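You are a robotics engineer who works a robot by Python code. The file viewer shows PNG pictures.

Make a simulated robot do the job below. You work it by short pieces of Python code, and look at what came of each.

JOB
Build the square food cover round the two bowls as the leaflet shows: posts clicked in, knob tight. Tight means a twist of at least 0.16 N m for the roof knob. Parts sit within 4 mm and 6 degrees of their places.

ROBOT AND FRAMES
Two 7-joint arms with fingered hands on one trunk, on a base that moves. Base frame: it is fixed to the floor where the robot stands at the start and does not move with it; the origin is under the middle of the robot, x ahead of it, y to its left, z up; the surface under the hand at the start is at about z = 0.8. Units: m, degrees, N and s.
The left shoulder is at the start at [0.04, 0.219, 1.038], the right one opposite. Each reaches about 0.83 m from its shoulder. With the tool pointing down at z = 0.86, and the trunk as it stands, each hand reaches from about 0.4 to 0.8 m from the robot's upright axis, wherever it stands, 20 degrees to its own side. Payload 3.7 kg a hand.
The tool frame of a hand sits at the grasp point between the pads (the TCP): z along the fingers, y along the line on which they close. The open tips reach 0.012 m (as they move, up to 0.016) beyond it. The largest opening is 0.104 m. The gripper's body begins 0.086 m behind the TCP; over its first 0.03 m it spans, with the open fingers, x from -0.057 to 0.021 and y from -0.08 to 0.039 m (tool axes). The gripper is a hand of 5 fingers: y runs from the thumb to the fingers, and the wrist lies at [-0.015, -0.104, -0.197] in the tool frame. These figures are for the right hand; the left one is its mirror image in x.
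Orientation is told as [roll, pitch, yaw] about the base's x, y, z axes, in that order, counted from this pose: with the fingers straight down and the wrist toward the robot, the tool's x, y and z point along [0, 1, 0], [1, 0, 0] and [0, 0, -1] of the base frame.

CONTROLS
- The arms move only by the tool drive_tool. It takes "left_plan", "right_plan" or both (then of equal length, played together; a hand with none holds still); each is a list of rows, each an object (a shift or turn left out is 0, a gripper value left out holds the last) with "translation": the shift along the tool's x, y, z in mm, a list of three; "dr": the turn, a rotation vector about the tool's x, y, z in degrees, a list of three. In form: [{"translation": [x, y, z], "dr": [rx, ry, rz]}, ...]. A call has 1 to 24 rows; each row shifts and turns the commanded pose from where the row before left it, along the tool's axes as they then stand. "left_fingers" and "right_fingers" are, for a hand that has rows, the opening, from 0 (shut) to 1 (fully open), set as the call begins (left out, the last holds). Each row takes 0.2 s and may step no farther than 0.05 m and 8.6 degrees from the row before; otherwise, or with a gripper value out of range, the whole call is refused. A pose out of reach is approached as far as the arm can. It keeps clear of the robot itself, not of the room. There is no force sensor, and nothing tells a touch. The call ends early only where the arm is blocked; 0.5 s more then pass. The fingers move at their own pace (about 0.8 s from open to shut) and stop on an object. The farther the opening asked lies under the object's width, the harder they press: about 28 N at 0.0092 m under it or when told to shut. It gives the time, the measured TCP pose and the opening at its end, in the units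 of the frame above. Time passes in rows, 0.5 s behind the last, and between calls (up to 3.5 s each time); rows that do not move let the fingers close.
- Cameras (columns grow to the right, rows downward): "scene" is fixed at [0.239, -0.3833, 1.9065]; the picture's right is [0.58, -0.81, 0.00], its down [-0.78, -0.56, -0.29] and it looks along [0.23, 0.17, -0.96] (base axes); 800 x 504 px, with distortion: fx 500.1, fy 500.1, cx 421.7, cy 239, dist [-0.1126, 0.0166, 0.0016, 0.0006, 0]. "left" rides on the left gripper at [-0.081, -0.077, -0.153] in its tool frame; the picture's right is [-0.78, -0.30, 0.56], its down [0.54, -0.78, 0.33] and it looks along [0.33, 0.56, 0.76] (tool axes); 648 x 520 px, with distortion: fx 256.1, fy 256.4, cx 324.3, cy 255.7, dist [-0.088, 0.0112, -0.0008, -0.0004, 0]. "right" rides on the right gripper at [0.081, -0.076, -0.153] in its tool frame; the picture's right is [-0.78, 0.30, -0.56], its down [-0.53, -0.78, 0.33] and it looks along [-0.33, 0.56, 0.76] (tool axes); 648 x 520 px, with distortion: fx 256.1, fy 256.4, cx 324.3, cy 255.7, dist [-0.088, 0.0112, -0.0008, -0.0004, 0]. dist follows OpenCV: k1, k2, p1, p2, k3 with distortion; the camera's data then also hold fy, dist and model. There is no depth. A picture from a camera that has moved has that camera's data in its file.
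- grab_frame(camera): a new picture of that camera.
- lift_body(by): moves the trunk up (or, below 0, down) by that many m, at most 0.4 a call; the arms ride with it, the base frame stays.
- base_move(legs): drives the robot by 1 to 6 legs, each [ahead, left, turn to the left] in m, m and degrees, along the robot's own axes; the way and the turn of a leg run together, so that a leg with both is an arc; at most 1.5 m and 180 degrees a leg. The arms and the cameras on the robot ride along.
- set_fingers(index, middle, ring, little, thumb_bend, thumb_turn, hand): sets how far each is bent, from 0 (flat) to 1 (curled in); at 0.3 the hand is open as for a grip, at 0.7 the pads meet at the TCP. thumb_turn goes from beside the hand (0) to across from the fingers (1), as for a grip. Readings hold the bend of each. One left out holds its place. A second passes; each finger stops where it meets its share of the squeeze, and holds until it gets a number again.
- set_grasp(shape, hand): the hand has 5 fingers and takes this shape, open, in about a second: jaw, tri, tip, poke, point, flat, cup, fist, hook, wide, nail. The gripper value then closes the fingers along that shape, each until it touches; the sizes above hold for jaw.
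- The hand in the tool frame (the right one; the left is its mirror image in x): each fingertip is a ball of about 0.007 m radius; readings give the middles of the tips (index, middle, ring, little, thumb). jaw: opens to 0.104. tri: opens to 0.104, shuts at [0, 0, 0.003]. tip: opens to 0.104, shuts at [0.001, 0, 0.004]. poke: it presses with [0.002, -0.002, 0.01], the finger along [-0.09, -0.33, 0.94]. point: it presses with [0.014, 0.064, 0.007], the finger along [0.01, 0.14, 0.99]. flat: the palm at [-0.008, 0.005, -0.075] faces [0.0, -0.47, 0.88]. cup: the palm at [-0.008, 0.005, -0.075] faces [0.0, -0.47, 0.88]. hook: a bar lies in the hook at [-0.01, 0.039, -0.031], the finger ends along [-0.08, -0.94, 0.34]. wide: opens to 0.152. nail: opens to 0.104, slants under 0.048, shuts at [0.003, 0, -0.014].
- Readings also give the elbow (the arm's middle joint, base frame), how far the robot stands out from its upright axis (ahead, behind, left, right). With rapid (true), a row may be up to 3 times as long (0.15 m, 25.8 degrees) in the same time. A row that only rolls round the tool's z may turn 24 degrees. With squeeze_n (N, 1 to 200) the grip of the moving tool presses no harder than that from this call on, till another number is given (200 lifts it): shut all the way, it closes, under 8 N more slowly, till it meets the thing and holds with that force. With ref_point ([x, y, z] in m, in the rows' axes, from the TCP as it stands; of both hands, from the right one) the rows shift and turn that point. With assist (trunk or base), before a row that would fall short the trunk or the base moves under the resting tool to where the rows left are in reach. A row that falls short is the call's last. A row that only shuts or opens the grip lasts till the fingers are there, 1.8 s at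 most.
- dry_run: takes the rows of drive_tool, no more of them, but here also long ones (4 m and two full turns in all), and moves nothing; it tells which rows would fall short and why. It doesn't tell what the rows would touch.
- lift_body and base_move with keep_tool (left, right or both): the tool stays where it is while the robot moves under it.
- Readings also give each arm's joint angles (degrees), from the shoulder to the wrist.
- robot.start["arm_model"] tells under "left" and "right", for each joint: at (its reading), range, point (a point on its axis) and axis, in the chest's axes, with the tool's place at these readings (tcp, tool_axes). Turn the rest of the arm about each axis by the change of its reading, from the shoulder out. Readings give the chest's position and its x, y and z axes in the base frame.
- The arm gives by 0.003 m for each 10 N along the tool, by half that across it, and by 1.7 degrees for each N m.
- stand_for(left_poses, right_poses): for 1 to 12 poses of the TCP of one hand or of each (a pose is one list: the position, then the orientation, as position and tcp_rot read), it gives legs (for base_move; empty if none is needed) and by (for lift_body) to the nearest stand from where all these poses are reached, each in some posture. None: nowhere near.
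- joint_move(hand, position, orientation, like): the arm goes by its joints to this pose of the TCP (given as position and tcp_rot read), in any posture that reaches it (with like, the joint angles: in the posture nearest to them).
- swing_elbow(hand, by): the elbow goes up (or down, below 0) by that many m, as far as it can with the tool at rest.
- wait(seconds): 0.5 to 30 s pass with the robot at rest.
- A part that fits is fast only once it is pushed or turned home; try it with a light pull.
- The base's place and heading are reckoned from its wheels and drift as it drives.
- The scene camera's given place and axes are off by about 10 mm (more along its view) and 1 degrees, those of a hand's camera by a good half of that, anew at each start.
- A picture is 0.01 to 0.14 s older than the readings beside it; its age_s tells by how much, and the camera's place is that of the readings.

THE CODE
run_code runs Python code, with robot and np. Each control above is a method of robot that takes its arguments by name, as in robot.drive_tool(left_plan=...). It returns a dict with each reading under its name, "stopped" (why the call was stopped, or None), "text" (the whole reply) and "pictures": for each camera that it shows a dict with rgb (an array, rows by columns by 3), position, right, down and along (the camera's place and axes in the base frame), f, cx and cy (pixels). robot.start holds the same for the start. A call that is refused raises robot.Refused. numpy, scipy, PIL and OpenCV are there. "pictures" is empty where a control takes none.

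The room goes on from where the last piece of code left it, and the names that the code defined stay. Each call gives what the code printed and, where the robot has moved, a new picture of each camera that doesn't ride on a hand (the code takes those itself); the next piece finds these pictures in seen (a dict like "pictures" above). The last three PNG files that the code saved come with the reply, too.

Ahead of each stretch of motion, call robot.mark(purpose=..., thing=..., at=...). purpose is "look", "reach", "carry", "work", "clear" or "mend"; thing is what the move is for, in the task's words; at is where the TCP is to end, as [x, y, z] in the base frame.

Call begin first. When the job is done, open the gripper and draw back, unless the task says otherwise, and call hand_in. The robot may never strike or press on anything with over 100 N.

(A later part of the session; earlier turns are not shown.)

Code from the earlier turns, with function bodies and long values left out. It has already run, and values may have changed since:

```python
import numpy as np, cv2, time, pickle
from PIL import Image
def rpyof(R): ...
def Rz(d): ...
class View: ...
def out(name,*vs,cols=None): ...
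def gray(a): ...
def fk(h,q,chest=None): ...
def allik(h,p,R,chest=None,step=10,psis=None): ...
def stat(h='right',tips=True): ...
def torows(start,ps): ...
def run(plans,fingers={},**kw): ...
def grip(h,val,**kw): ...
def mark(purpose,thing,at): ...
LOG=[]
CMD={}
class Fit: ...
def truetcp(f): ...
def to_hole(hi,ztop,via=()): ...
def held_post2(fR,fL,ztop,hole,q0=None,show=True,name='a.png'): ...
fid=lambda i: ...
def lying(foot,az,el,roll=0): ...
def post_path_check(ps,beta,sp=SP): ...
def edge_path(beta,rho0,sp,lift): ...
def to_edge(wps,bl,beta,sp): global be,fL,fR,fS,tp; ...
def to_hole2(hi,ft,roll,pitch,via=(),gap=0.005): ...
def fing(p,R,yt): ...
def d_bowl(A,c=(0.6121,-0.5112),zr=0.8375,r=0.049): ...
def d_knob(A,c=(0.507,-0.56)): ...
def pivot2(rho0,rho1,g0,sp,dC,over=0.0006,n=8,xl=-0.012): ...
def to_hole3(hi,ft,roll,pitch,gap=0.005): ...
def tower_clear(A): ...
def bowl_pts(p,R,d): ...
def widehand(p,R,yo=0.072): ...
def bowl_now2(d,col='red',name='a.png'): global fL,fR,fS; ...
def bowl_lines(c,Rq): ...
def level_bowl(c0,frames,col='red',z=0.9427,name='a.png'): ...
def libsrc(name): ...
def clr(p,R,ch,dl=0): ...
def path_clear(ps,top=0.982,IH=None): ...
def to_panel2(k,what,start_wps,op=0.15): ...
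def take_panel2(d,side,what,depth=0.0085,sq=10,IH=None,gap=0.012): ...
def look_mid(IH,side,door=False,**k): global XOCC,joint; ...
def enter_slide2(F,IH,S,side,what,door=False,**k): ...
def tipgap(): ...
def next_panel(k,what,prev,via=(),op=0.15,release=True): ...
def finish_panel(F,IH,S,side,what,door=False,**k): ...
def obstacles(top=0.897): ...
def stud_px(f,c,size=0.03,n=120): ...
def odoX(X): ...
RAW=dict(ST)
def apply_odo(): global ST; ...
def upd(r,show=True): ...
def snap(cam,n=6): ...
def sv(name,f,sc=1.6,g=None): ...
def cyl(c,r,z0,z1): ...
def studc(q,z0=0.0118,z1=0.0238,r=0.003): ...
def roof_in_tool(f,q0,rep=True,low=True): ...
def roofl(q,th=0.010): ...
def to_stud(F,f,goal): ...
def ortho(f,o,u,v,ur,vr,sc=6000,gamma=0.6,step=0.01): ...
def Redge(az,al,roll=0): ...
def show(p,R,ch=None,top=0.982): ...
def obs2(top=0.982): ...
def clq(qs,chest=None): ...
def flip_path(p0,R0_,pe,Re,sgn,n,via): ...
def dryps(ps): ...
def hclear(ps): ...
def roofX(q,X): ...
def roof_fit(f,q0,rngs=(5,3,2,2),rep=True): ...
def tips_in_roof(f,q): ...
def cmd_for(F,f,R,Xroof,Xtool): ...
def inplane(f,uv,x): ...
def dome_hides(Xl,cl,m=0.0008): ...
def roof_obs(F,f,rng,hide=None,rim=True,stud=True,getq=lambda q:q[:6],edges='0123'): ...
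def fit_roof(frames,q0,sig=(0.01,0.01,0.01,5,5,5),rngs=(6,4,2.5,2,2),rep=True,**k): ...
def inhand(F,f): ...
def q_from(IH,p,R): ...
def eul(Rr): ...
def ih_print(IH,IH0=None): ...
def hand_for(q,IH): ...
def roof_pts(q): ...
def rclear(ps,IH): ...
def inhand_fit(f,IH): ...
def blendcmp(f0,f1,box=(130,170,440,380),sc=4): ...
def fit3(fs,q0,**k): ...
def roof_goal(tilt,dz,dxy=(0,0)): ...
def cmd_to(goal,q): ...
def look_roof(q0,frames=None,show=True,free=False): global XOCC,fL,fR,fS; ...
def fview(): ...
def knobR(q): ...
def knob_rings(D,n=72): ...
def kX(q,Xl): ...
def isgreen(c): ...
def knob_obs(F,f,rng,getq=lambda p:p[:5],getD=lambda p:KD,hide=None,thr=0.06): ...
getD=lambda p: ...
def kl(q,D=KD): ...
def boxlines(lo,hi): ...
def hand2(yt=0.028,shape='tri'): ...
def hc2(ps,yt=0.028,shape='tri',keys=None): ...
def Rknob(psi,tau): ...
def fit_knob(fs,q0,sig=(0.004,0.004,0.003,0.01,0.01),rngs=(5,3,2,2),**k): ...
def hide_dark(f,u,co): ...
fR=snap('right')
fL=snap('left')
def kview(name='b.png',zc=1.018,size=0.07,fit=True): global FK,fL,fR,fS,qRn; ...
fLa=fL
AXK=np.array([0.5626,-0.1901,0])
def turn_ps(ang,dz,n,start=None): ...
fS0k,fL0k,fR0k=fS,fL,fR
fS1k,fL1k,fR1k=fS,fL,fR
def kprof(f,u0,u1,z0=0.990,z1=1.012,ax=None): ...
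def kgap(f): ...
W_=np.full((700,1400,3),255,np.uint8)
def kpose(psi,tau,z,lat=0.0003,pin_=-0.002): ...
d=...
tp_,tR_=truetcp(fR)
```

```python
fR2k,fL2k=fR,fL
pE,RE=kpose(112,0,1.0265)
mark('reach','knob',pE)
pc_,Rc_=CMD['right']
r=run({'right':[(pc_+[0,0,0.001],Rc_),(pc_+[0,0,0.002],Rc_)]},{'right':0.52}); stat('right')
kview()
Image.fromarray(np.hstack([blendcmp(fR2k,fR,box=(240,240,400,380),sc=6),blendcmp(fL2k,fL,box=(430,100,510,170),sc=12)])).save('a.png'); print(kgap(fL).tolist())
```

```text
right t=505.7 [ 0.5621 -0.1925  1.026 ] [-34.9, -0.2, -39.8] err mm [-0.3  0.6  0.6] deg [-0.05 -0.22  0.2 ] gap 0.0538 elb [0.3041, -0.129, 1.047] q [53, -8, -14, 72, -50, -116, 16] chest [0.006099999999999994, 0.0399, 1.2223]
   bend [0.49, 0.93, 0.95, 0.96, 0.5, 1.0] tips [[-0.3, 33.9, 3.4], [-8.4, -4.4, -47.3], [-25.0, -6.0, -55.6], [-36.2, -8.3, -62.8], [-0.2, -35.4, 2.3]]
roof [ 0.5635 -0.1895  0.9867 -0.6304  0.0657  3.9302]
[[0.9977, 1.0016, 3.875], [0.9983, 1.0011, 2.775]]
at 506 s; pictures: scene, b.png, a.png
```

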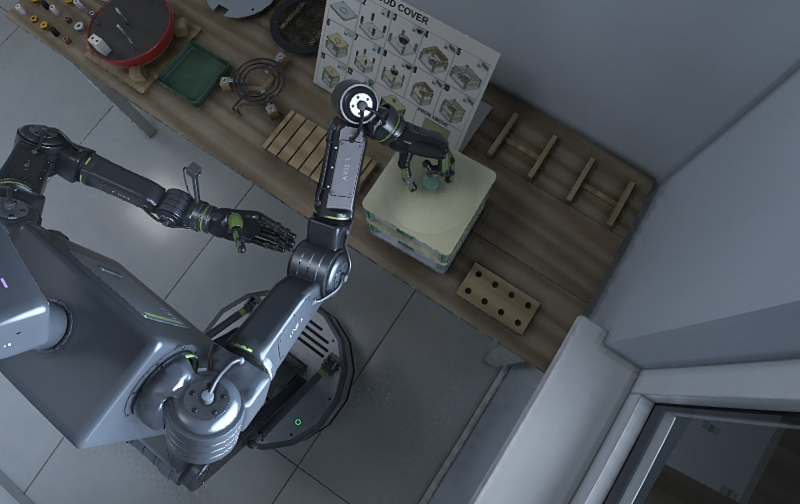

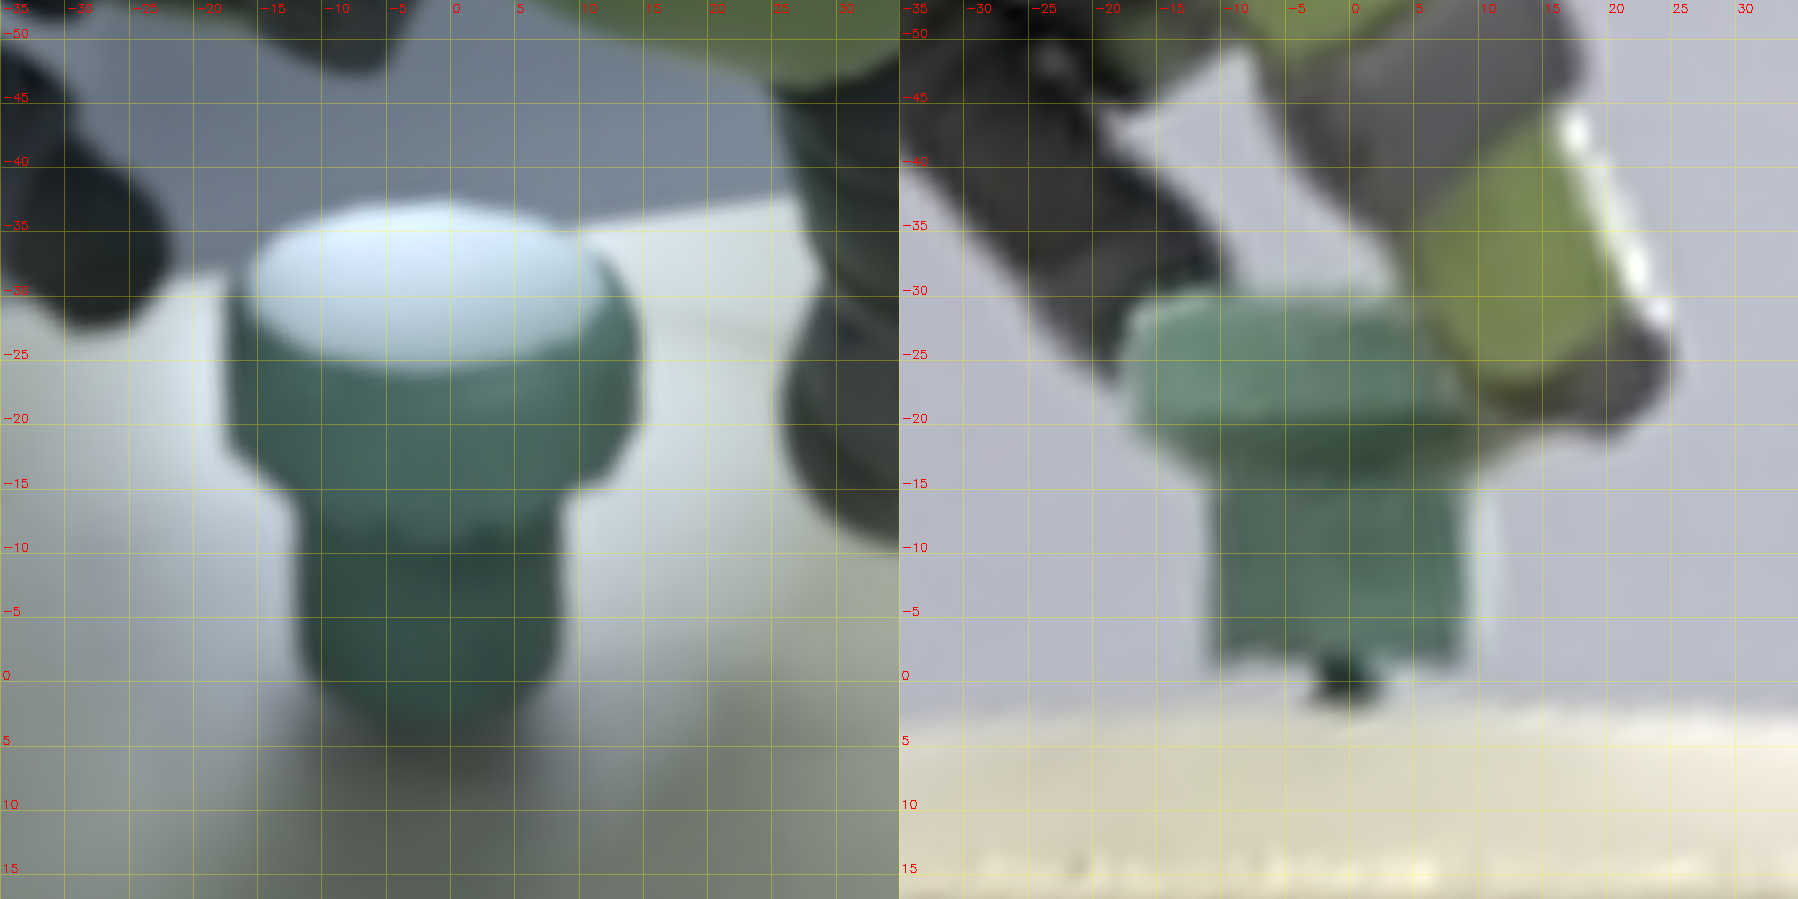

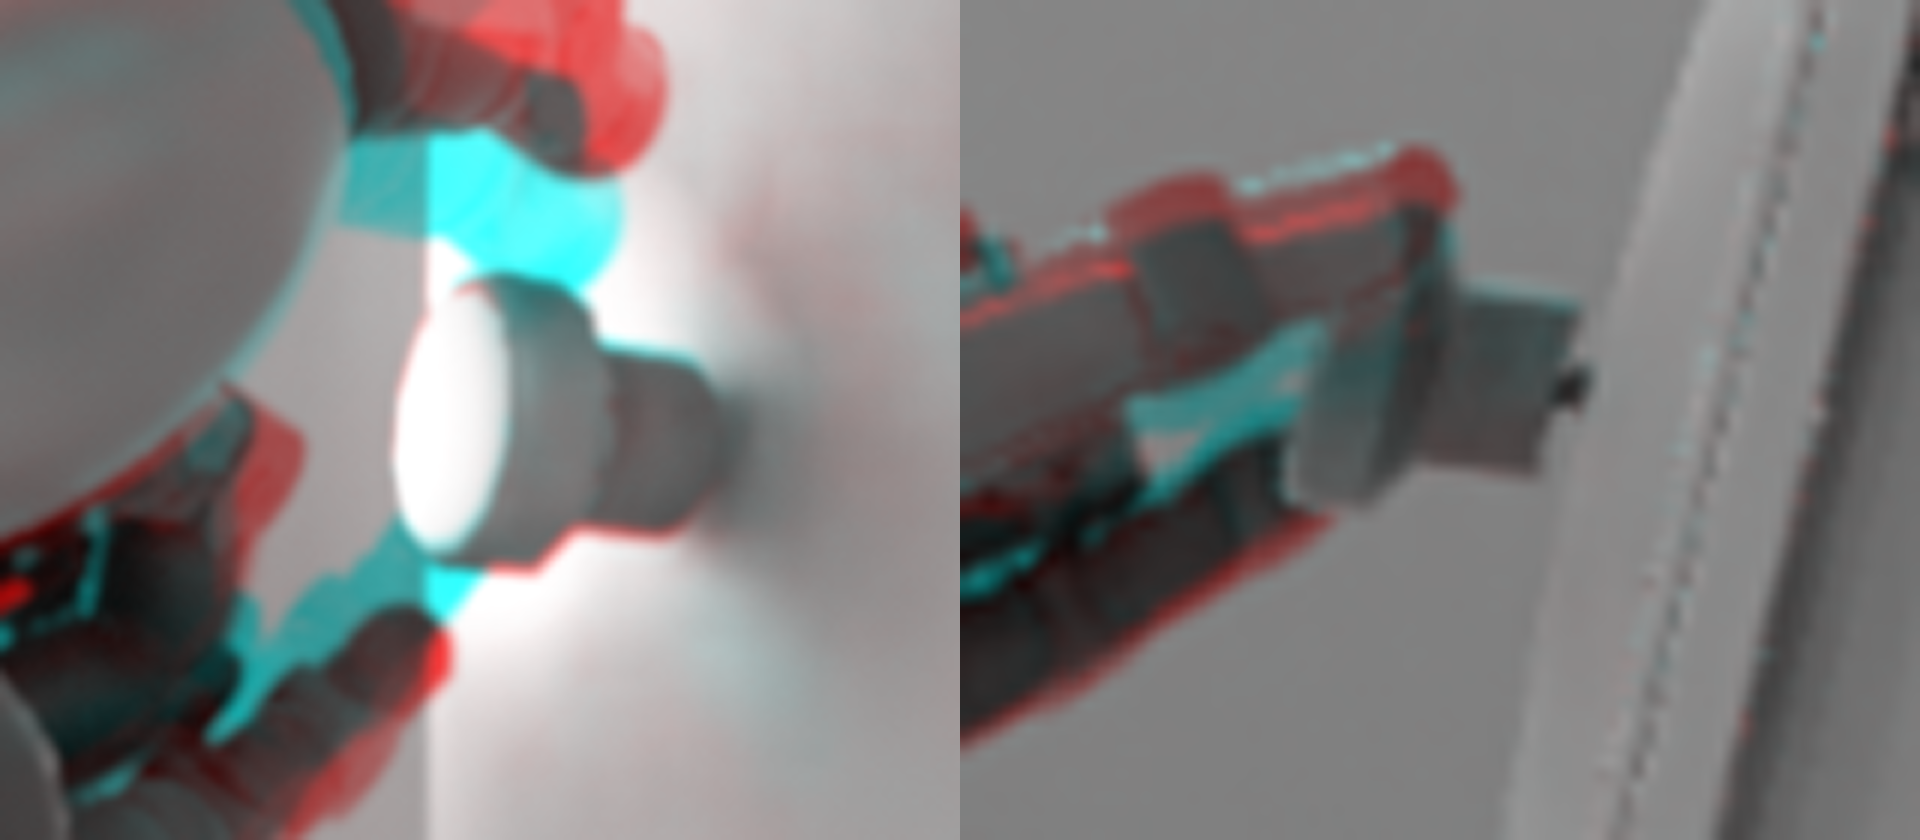

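```python
fL3k=fL
n=19; ts=np.linspace(0,1,n+1)[1:]
ps=[kpose(-40+152*t,35*(1-min(1,t*1.3)),1.0254+0.0006*t,lat=0.0018-0.0012*min(1,t*1.3),pin_=-0.0016) for t in ts]
print(max(np.linalg.norm(r_['dr']) for r_ in torows(CMD['right'],ps)), np.round(torows(CMD['right'],ps)[0]['translation'],1)); print(hc2(ps,0.034,'tip'))
r=run({'right':ps}); stat('right')
kview(size=0.09); print(kgap(fL).tolist()); print(truetcp(fR)[0],CMD['right'][0])
```

```text
8.350205535793716 [ 0.8  0.  -0.6]
{'sill': (306, 14), 'wall': (258, 14), 'table': (210, 0), 'holder': (232, 14), 'tower': (12, 0)}
right t=510.6 [ 0.5623 -0.1876  1.0263] [0.2, 0.0, 112.0] err mm [-0.3  0.8  0.3] deg [-0.07  0.19 -0.  ] gap 0.0538 elb [0.3289, -0.3026, 1.1549] q [74, 25, -40, 45, 87, -112, -91] chest [0.006200000000000011, 0.037, 1.2213]
   bend [0.49, 0.93, 0.95, 0.96, 0.5, 1.0] tips [[-0.3, 33.9, 3.4], [-8.4, -4.4, -47.3], [-25.0, -6.0, -55.6], [-36.2, -8.3, -62.8], [-0.2, -35.4, 2.3]]
roof [ 0.5643 -0.1882  0.9849  0.2712 -0.1199  4.0518]
[[0.9979, 1.0012, 3.275], [0.9981, 1.0008, 2.675]]
[ 0.5623 -0.1876  1.0263] [ 0.5626 -0.1884  1.026 ]
at 511 s; pictures: scene, b.png
```

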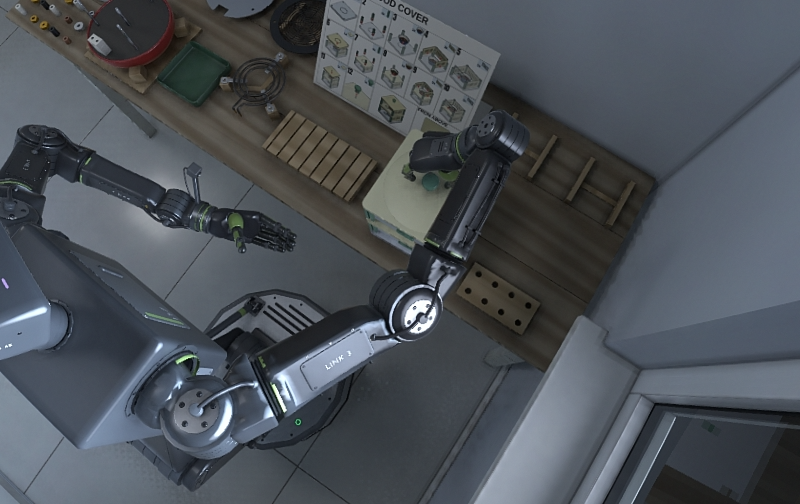

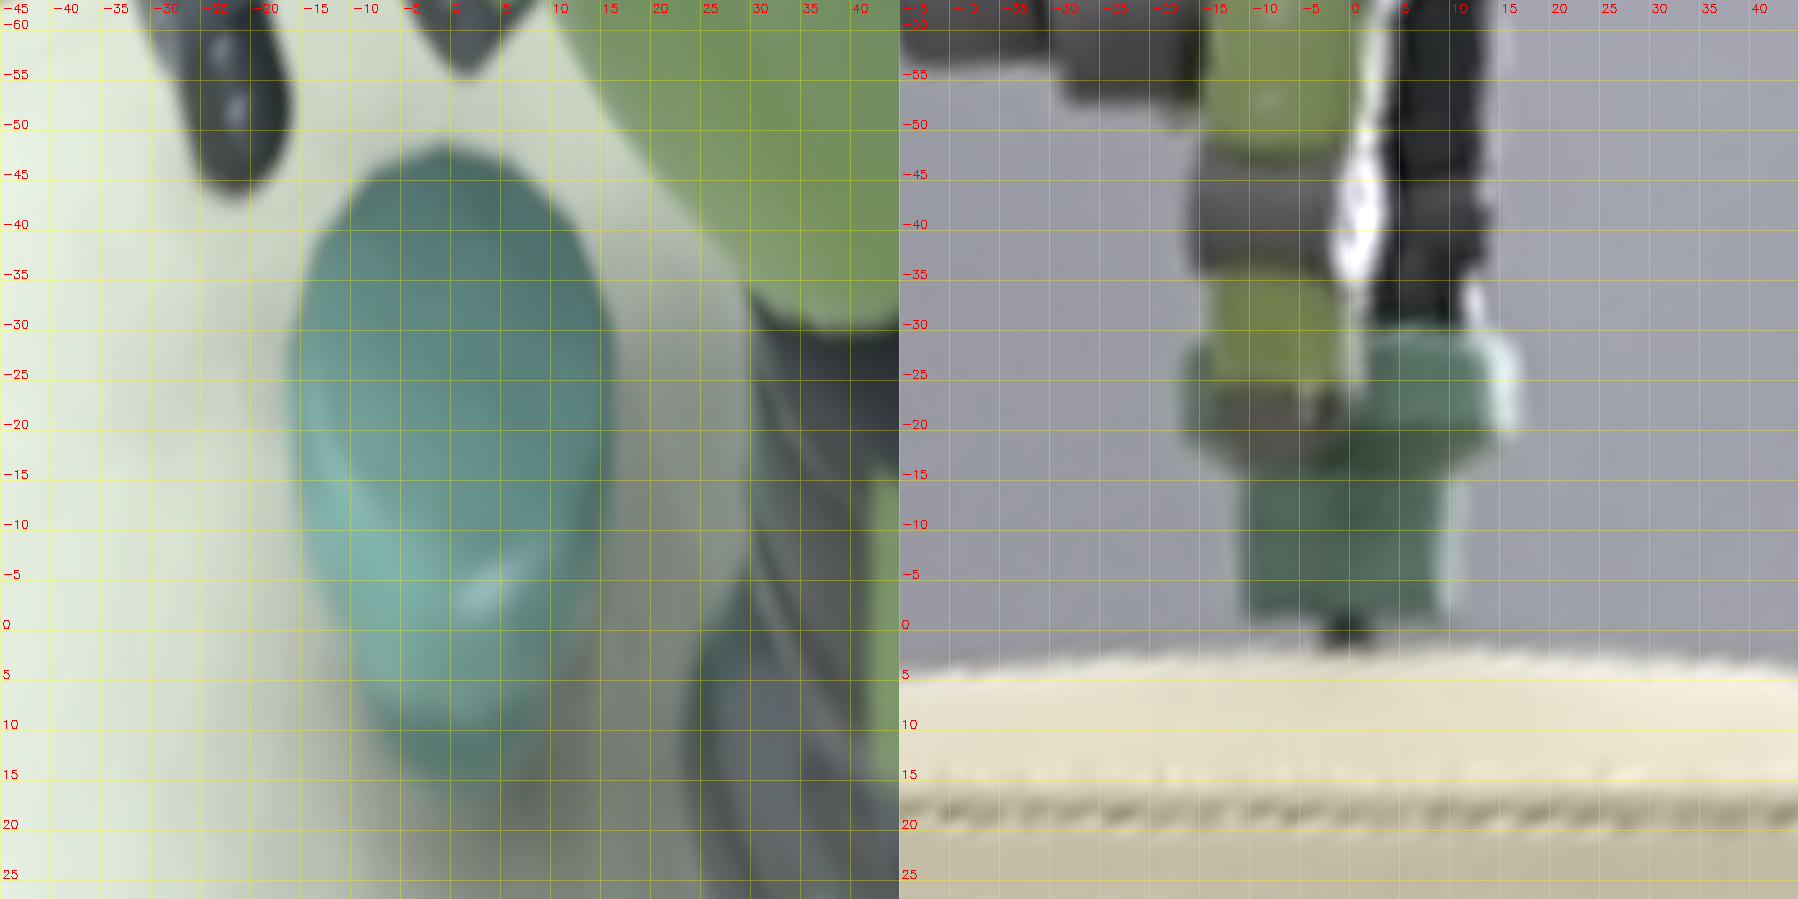

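```python
def knob_in_tool(f,ztop):
    F=Fit(np.r_[AXK[:2],ztop,0,0],(0.004,0.004,0.00005,0.01,0.01))
    for rg in (5,3,2,2):
        F.o=[]; knob_obs(F,f,rg); F.solve()
    tp,tR=truetcp(f); l=tR.T@(F.q[:3]-tp); print('knob top',F.q[:3].round(4),'in tool mm',(l*1000).round(1)); F.report(); return F,l
F,l=knob_in_tool(fR,1.0283)
F2,l2=knob_in_tool(fR,1.0273)
v=View(fR,F.q[:3],0.1,N=800,gamma=0.7).lines(kl(F.q)); F.draw(v); out('a.png',v)
```

```text
knob top [ 0.5635 -0.189   1.0283] in tool mm [-0.6 -1.7 -2. ]
   rh n61 0.42±0.44 | rs n17 -0.04±0.22
knob top [ 0.5639 -0.1884  1.0273] in tool mm [-1.2 -1.3 -1. ]
   rh n65 0.34±0.45 | rs n17 -0.19±0.23
at 511 s; pictures: a.png
```

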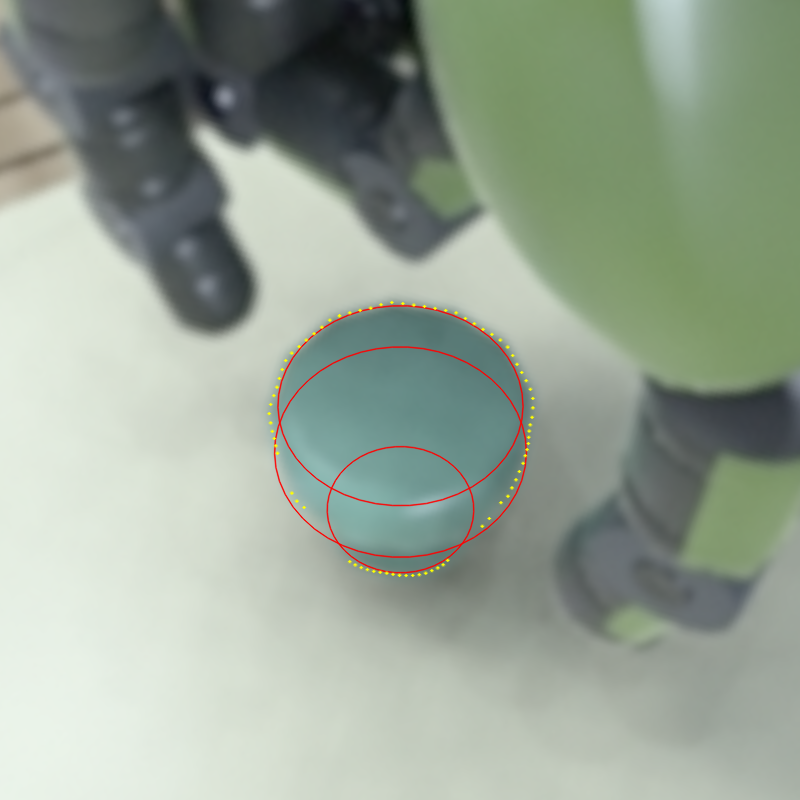

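```python
r=upd(robot.swing_elbow(hand='right',by=0.10)); print(r['text'][:200]); stat('right',False)
fR=snap('right'); F,l=knob_in_tool(fR,1.0283)
ps=turn_ps(-228,-0.001,19); dryps(ps)
```

```text
clock: 512.6
left_position: [0.2946, 0.0218, 0.9357]
left_tcp_rot: [-114.9, 41.0, -25.0]
left_finger_gap: 0.1039
left_shape: jaw
left_bend: [0.3, 0.3, 0.3, 0.3, 0.3, 0.97]
left_fingertips: [[-0.0063, 
right t=512.6 [ 0.5627 -0.1872  1.0267] [0.1, 0.0, 112.0] err mm [0.1 1.2 0.7] deg [-0.04  0.09  0.  ] gap 0.0538 elb [0.3246, -0.3203, 1.2547] q [99, 30, -113, 45, 145, -90, -102] chest [0.007099999999999995, 0.0378, 1.2186]
knob top [ 0.5635 -0.189   1.0283] in tool mm [-0.1 -2.  -1.6]
   rh n62 0.40±0.44 | rs n17 -0.01±0.17
dry 19 every row is in reach
at 513 s; pictures: scene
```

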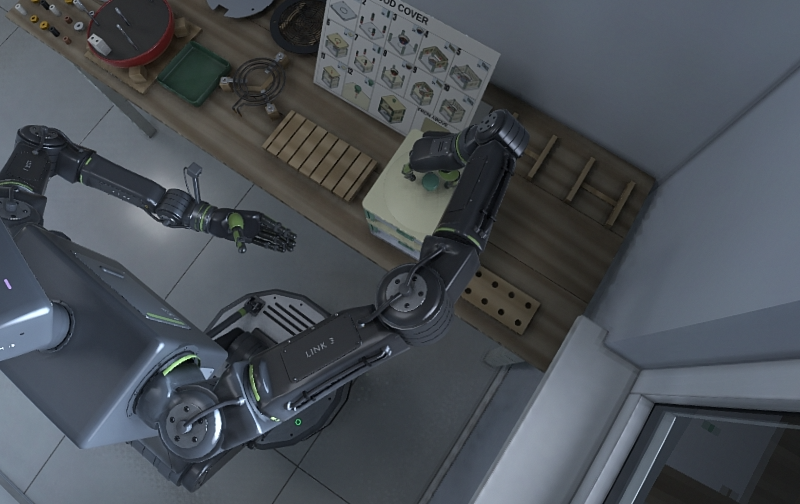

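```python
mark('work','knob',kpose(-116,0,1.0245)[0])
grip('right',0.0,squeeze_n=12); stat('right')
fR4k=snap('right'); fL4k=snap('left')
def stroke(ang,n,dz0,dz1,shift=(0,0,0)):
    ps=turn_ps(ang,dz1,n); ps=[(p+(np.array(shift)+[0,0,dz0])*min(1,(i+1)/2),R) for i,(p,R) in enumerate(ps)]
    try: r=run({'right':ps})
    except robot.Refused as e:
        print('refused',e); n=int(np.ceil(abs(ang)/8.5)); ps=turn_ps(ang,dz1,n); ps=[(p+(np.array(shift)+[0,0,dz0])*min(1,(i+1)/2),R) for i,(p,R) in enumerate(ps)]; r=run({'right':ps})
    stat('right'); return r
r=stroke(-114,10,-0.001,-0.0004)
kview(size=0.09); print(kgap(fL).tolist())
Image.fromarray(np.hstack([blendcmp(fR4k,fR,box=(240,240,400,380),sc=6),blendcmp(fL4k,fL,box=(290,10,530,220),sc=4)])).save('a.png')
```

```text
right t=514.7 [ 0.5622 -0.1874  1.0267] [0.1, 0.0, 112.0] err mm [-0.4  1.   0.7] deg [-0.04  0.09  0.  ] gap 0.0284 elb [0.3243, -0.324, 1.2541] q [99, 30, -113, 45, 145, -90, -102] chest [0.0068000000000000005, 0.0377, 1.2186]
   bend [0.6, 0.97, 0.99, 1.0, 0.58, 1.0] tips [[0.2, 19.5, 4.6], [-7.7, -3.7, -53.3], [-25.3, -7.3, -61.2], [-35.9, -8.1, -67.1], [0.1, -22.8, 3.0]]
right t=517.2 [ 0.5645 -0.1904  1.0254] [-0.1, -0.4, -1.7] err mm [0.3 0.4 0.8] deg [-0.11 -0.4   0.3 ] gap 0.0278 elb [0.2575, -0.4009, 1.3065] q [115, 47, -123, 102, 67, -53, 68] chest [0.005700000000000011, 0.0391, 1.2215]
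   bend [0.6, 1.0, 1.0, 1.0, 0.58, 1.0] tips [[0.2, 19.5, 4.6], [-7.4, -3.3, -58.3], [-25.0, -5.5, -65.6], [-36.8, -6.6, -70.0], [0.1, -22.8, 3.0]]
roof [ 0.5638 -0.1911  0.985   0.6093  0.621   3.9094]
[[0.9984, 1.0013, 2.875], [0.9988, 1.0013, 2.475]]
at 517 s; pictures: scene, b.png, a.png
```

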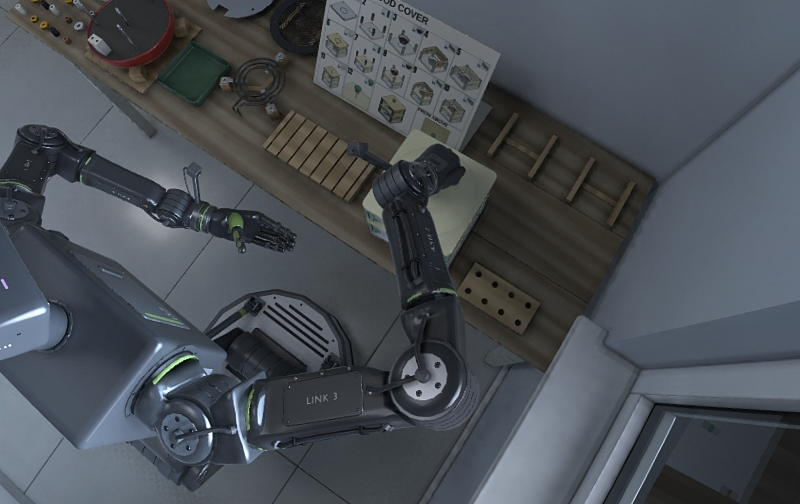

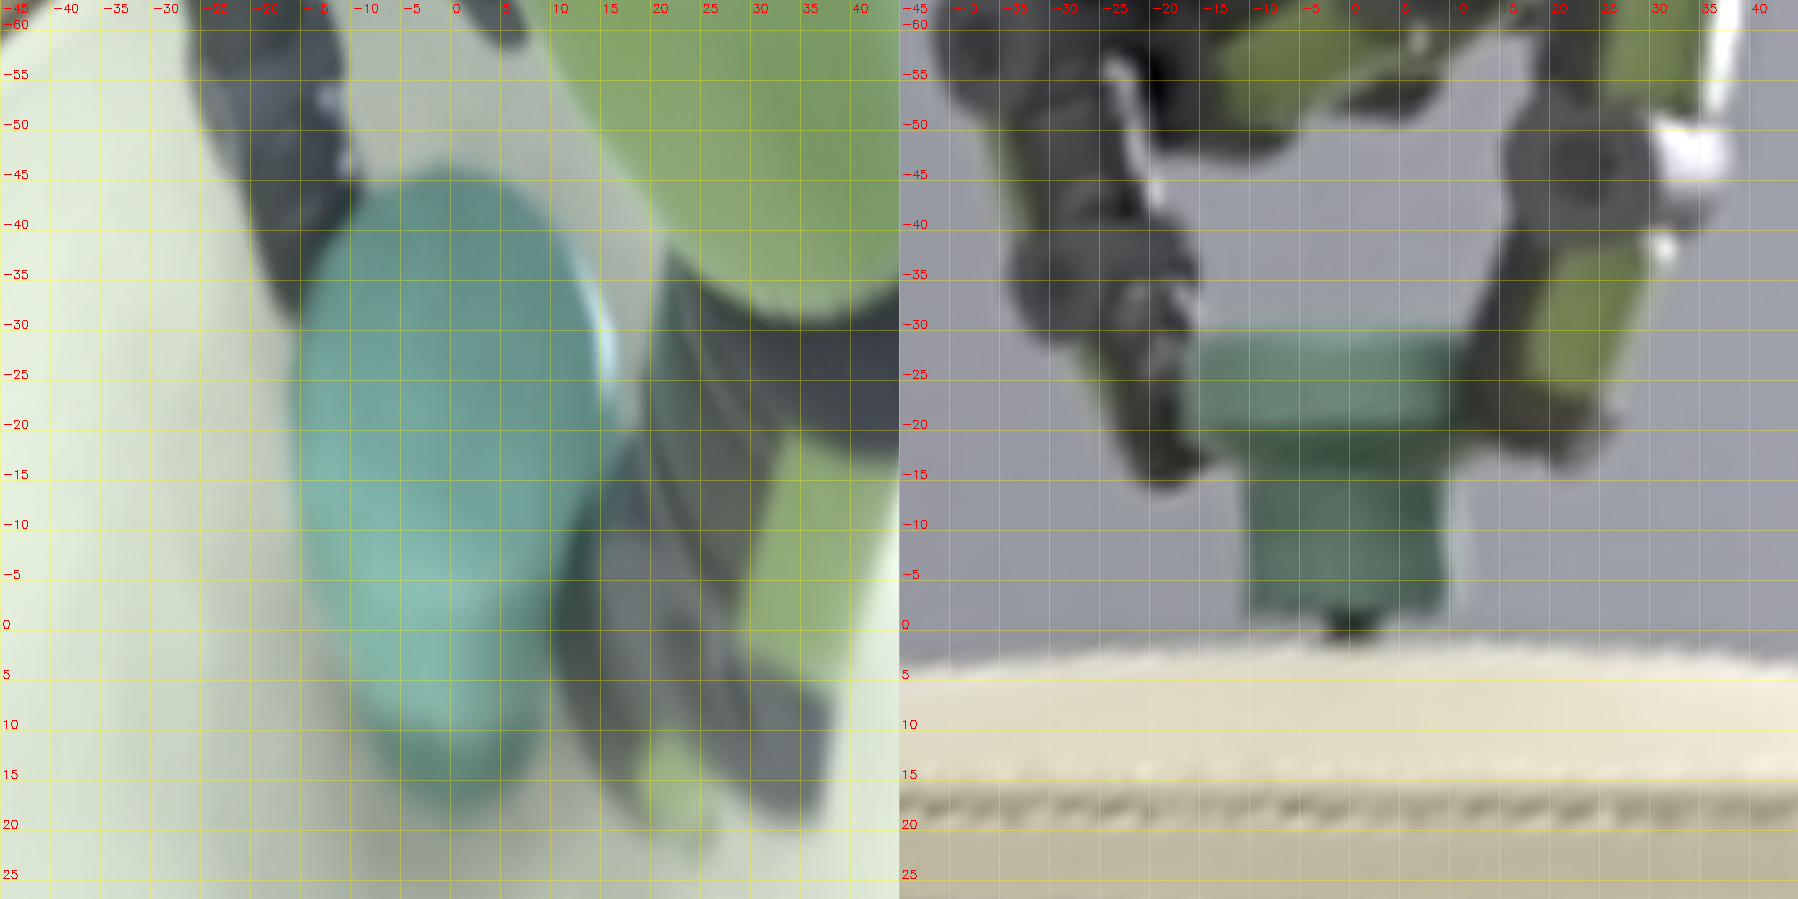

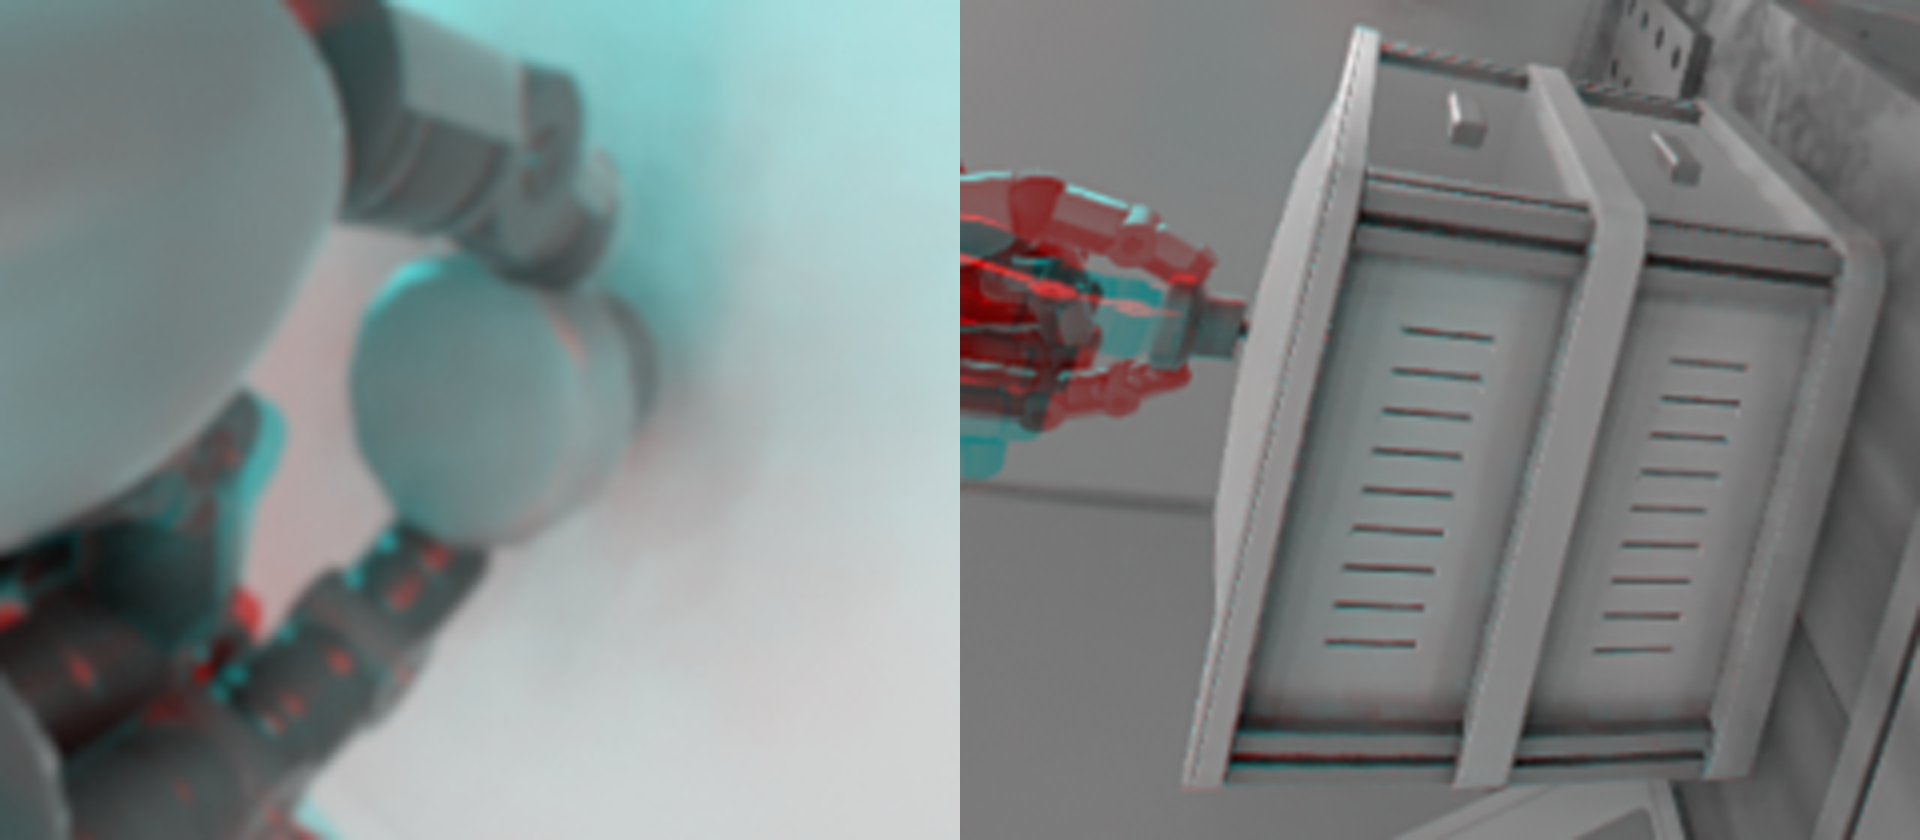

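```python
r=stroke(-114,10,-0.0002,-0.0004)
kview(size=0.09); print(kgap(fL).tolist())
Image.fromarray(np.hstack([blendcmp(fR4k,fR,box=(240,240,400,380),sc=6),blendcmp(fL4k,fL,box=(290,10,530,220),sc=4)])).save('a.png')
```

```text
right t=519.7 [ 0.562  -0.1909  1.0245] [0.3, -0.3, -116.2] err mm [0.6 0.4 0.5] deg [-0.4  -0.14 -0.2 ] gap 0.0278 elb [0.3473, -0.24649999999999997, 1.2788] q [102, 15, -116, 57, 96, -111, 151] chest [0.0067000000000000115, 0.04, 1.2206]
   bend [0.6, 1.0, 1.0, 1.0, 0.58, 1.0] tips [[0.2, 19.5, 4.6], [-7.4, -3.3, -58.3], [-25.4, -3.9, -65.6], [-36.8, -6.6, -70.0], [0.1, -22.8, 3.0]]
roof [ 0.5606 -0.1884  0.9846  0.4366  0.4831  4.348 ]
[[0.9971, 0.9997, 2.575], [0.9977, 0.9996, 1.875]]
at 520 s; pictures: scene, b.png, a.png
```

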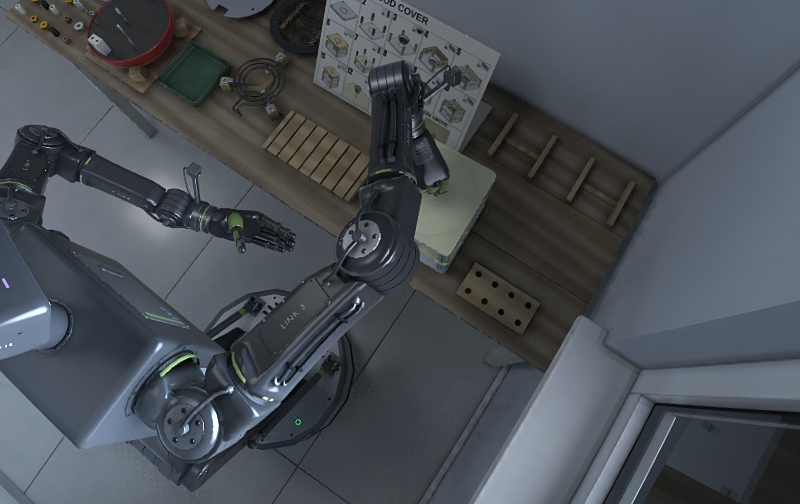

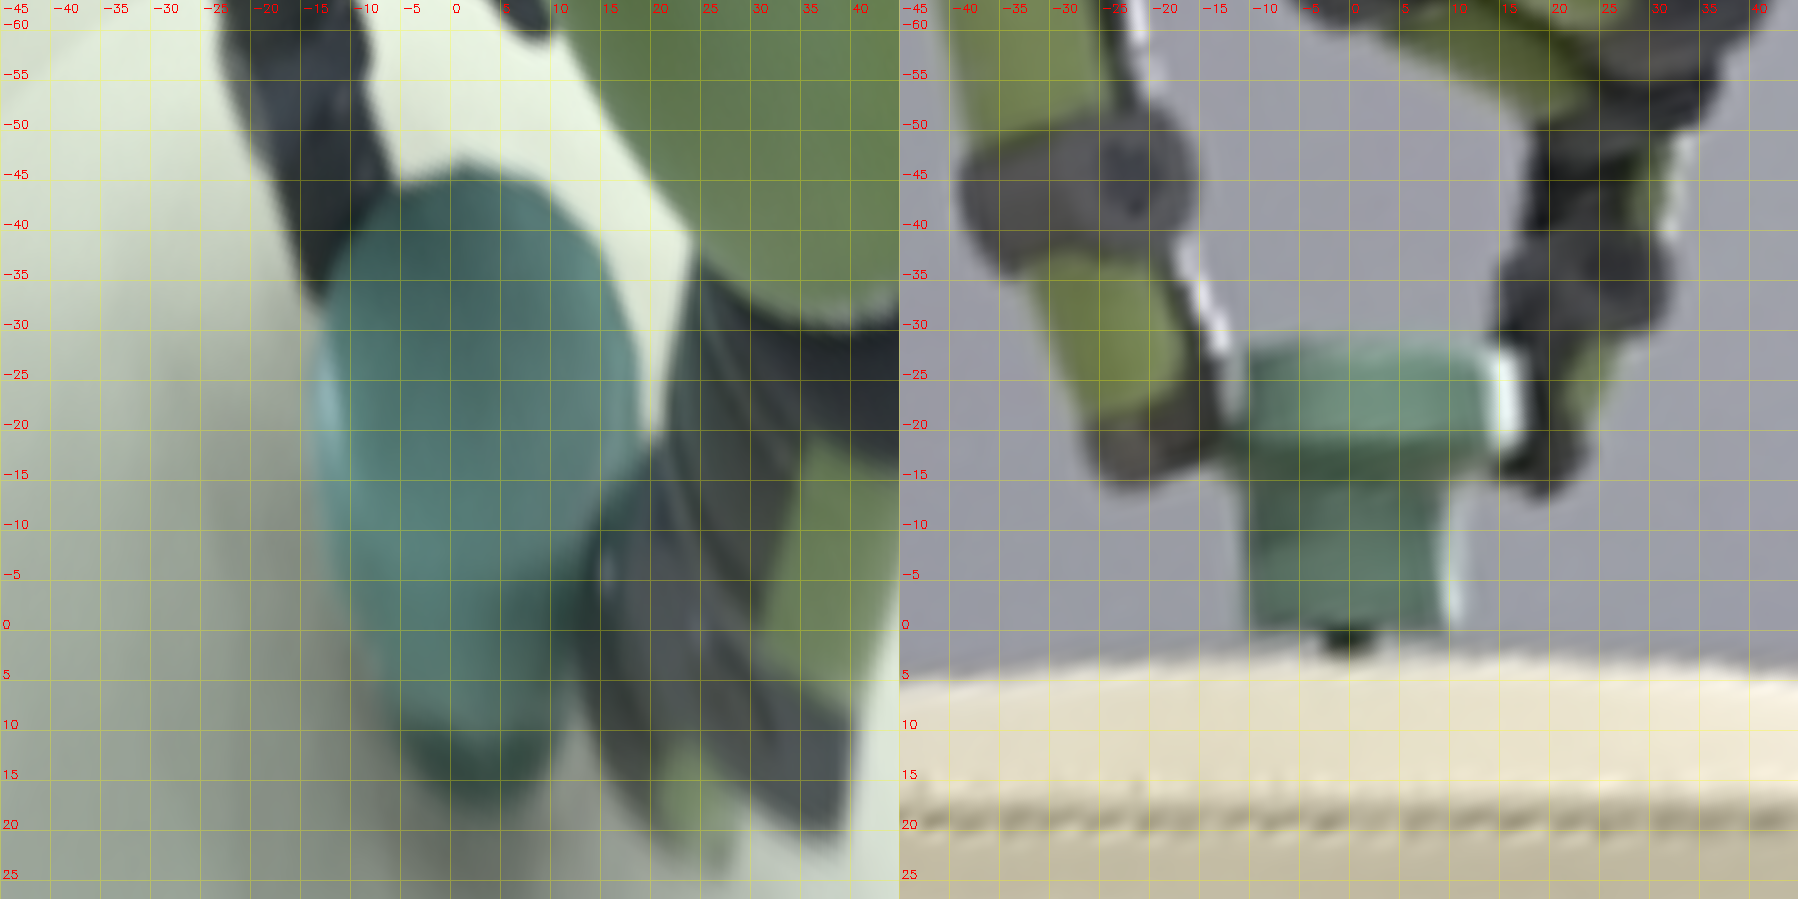

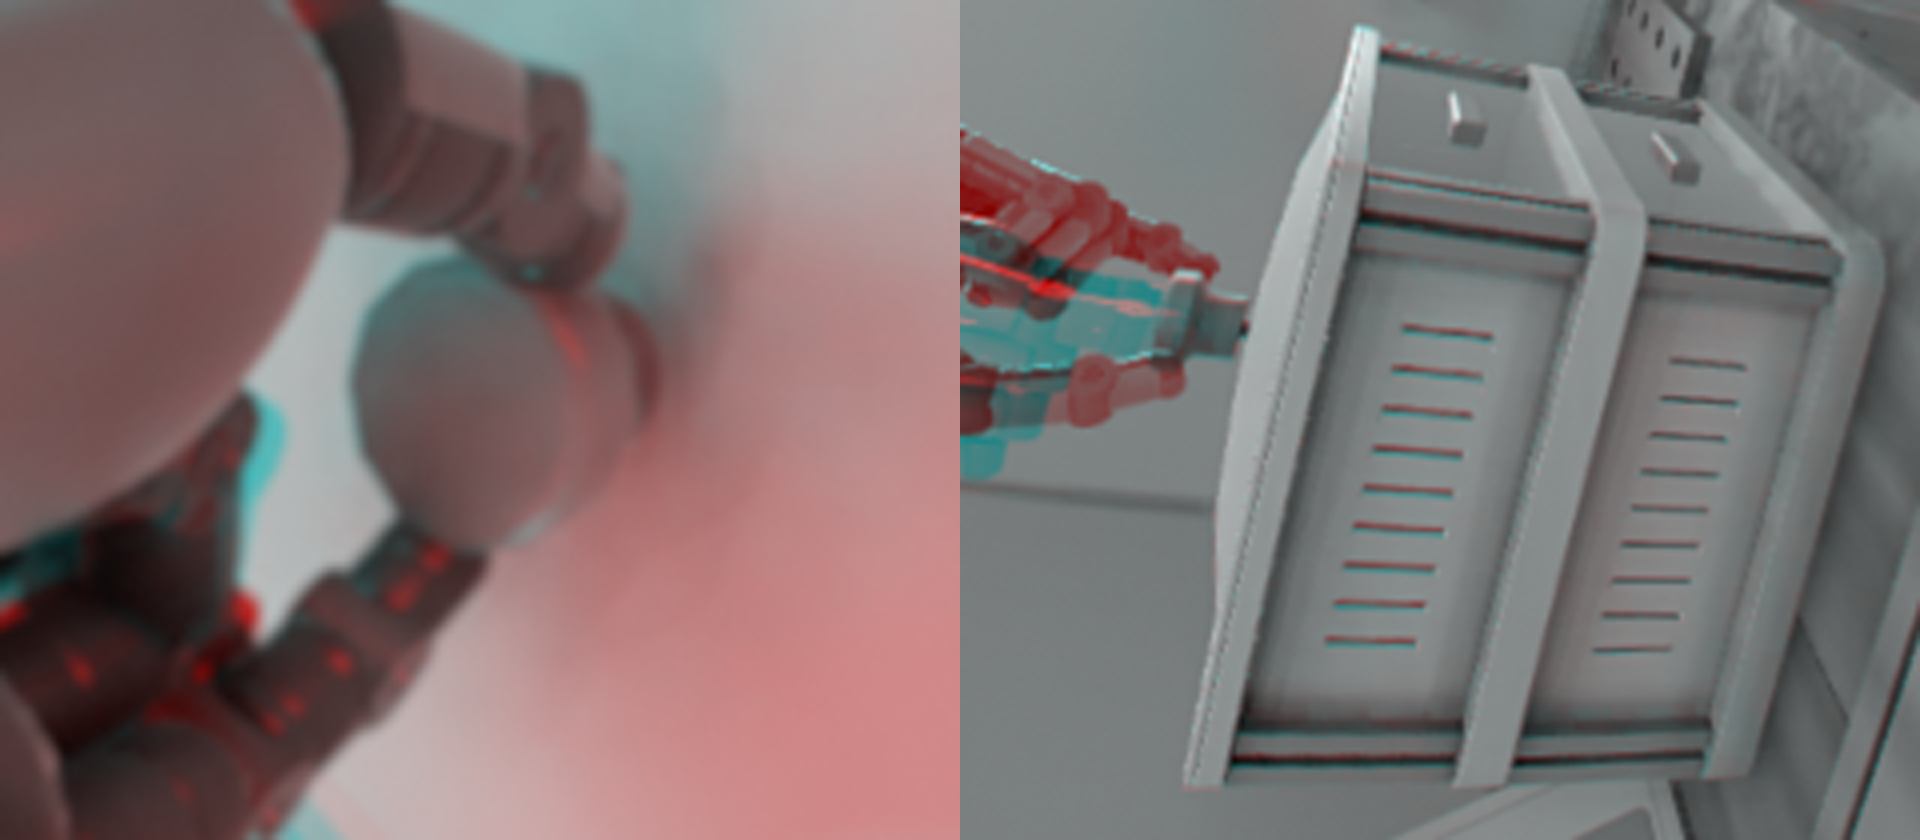

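```python
def wind_back(psi0,psi1,z,n=12,opening=0.52):
    p0_,R0__=CMD['right']; pA,_=kpose(psi0,0,z,lat=0.0006,pin_=-0.0016); d0=p0_-pA
    ps=[(p0_,R0__)]
    for t in np.linspace(0,1,n+1)[1:]:
        s=0.5*t+0.5*(3*t*t-2*t**3)
        p,R=kpose(psi0+(psi1-psi0)*s,0,z,lat=0.0006,pin_=-0.0016); ps.append((p+d0*max(0,1-3*t),R))
    mark('reach','knob',ps[-1][0])
    print(max(np.linalg.norm(r_['dr']) for r_ in torows(CMD['right'],ps)))
    r=run({'right':ps},{'right':opening}); stat('right'); return r
print(rpyof(CMD['right'][1]))
r=wind_back(-116,112,1.0257,n=13)
fR=snap('right'); fL=snap('left'); F,l=knob_in_tool(fR,1.0275)
Image.fromarray(np.hstack([blendcmp(fR4k,fR,box=(240,240,400,380),sc=6),blendcmp(fL4k,fL,box=(290,10,530,220),sc=4)])).save('a.png')
```

```text
[   0.    0. -116.]
21.8971
right t=524.2 [ 0.5615 -0.189   1.0268] [-0.2, 0.1, 112.5] err mm [-1.1 -0.6  1.1] deg [-0.02 -0.22  0.5 ] gap 0.0543 elb [0.3256, -0.33, 1.2221] q [89, 32, -87, 46, 124, -96, -96] chest [0.0068000000000000005, 0.039, 1.2233]
   bend [0.48, 0.93, 0.95, 0.96, 0.49, 1.0] tips [[0.3, 34.4, 4.2], [-8.3, -4.3, -48.4], [-25.0, -7.2, -55.0], [-36.4, -8.3, -62.0], [0.6, -35.5, 3.3]]
knob top [ 0.5621 -0.1891  1.0275] in tool mm [-0.5 -0.3 -0.7]
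   rh n63 0.44±0.47 | rs n17 0.05±0.24
at 524 s; pictures: scene, a.png
```

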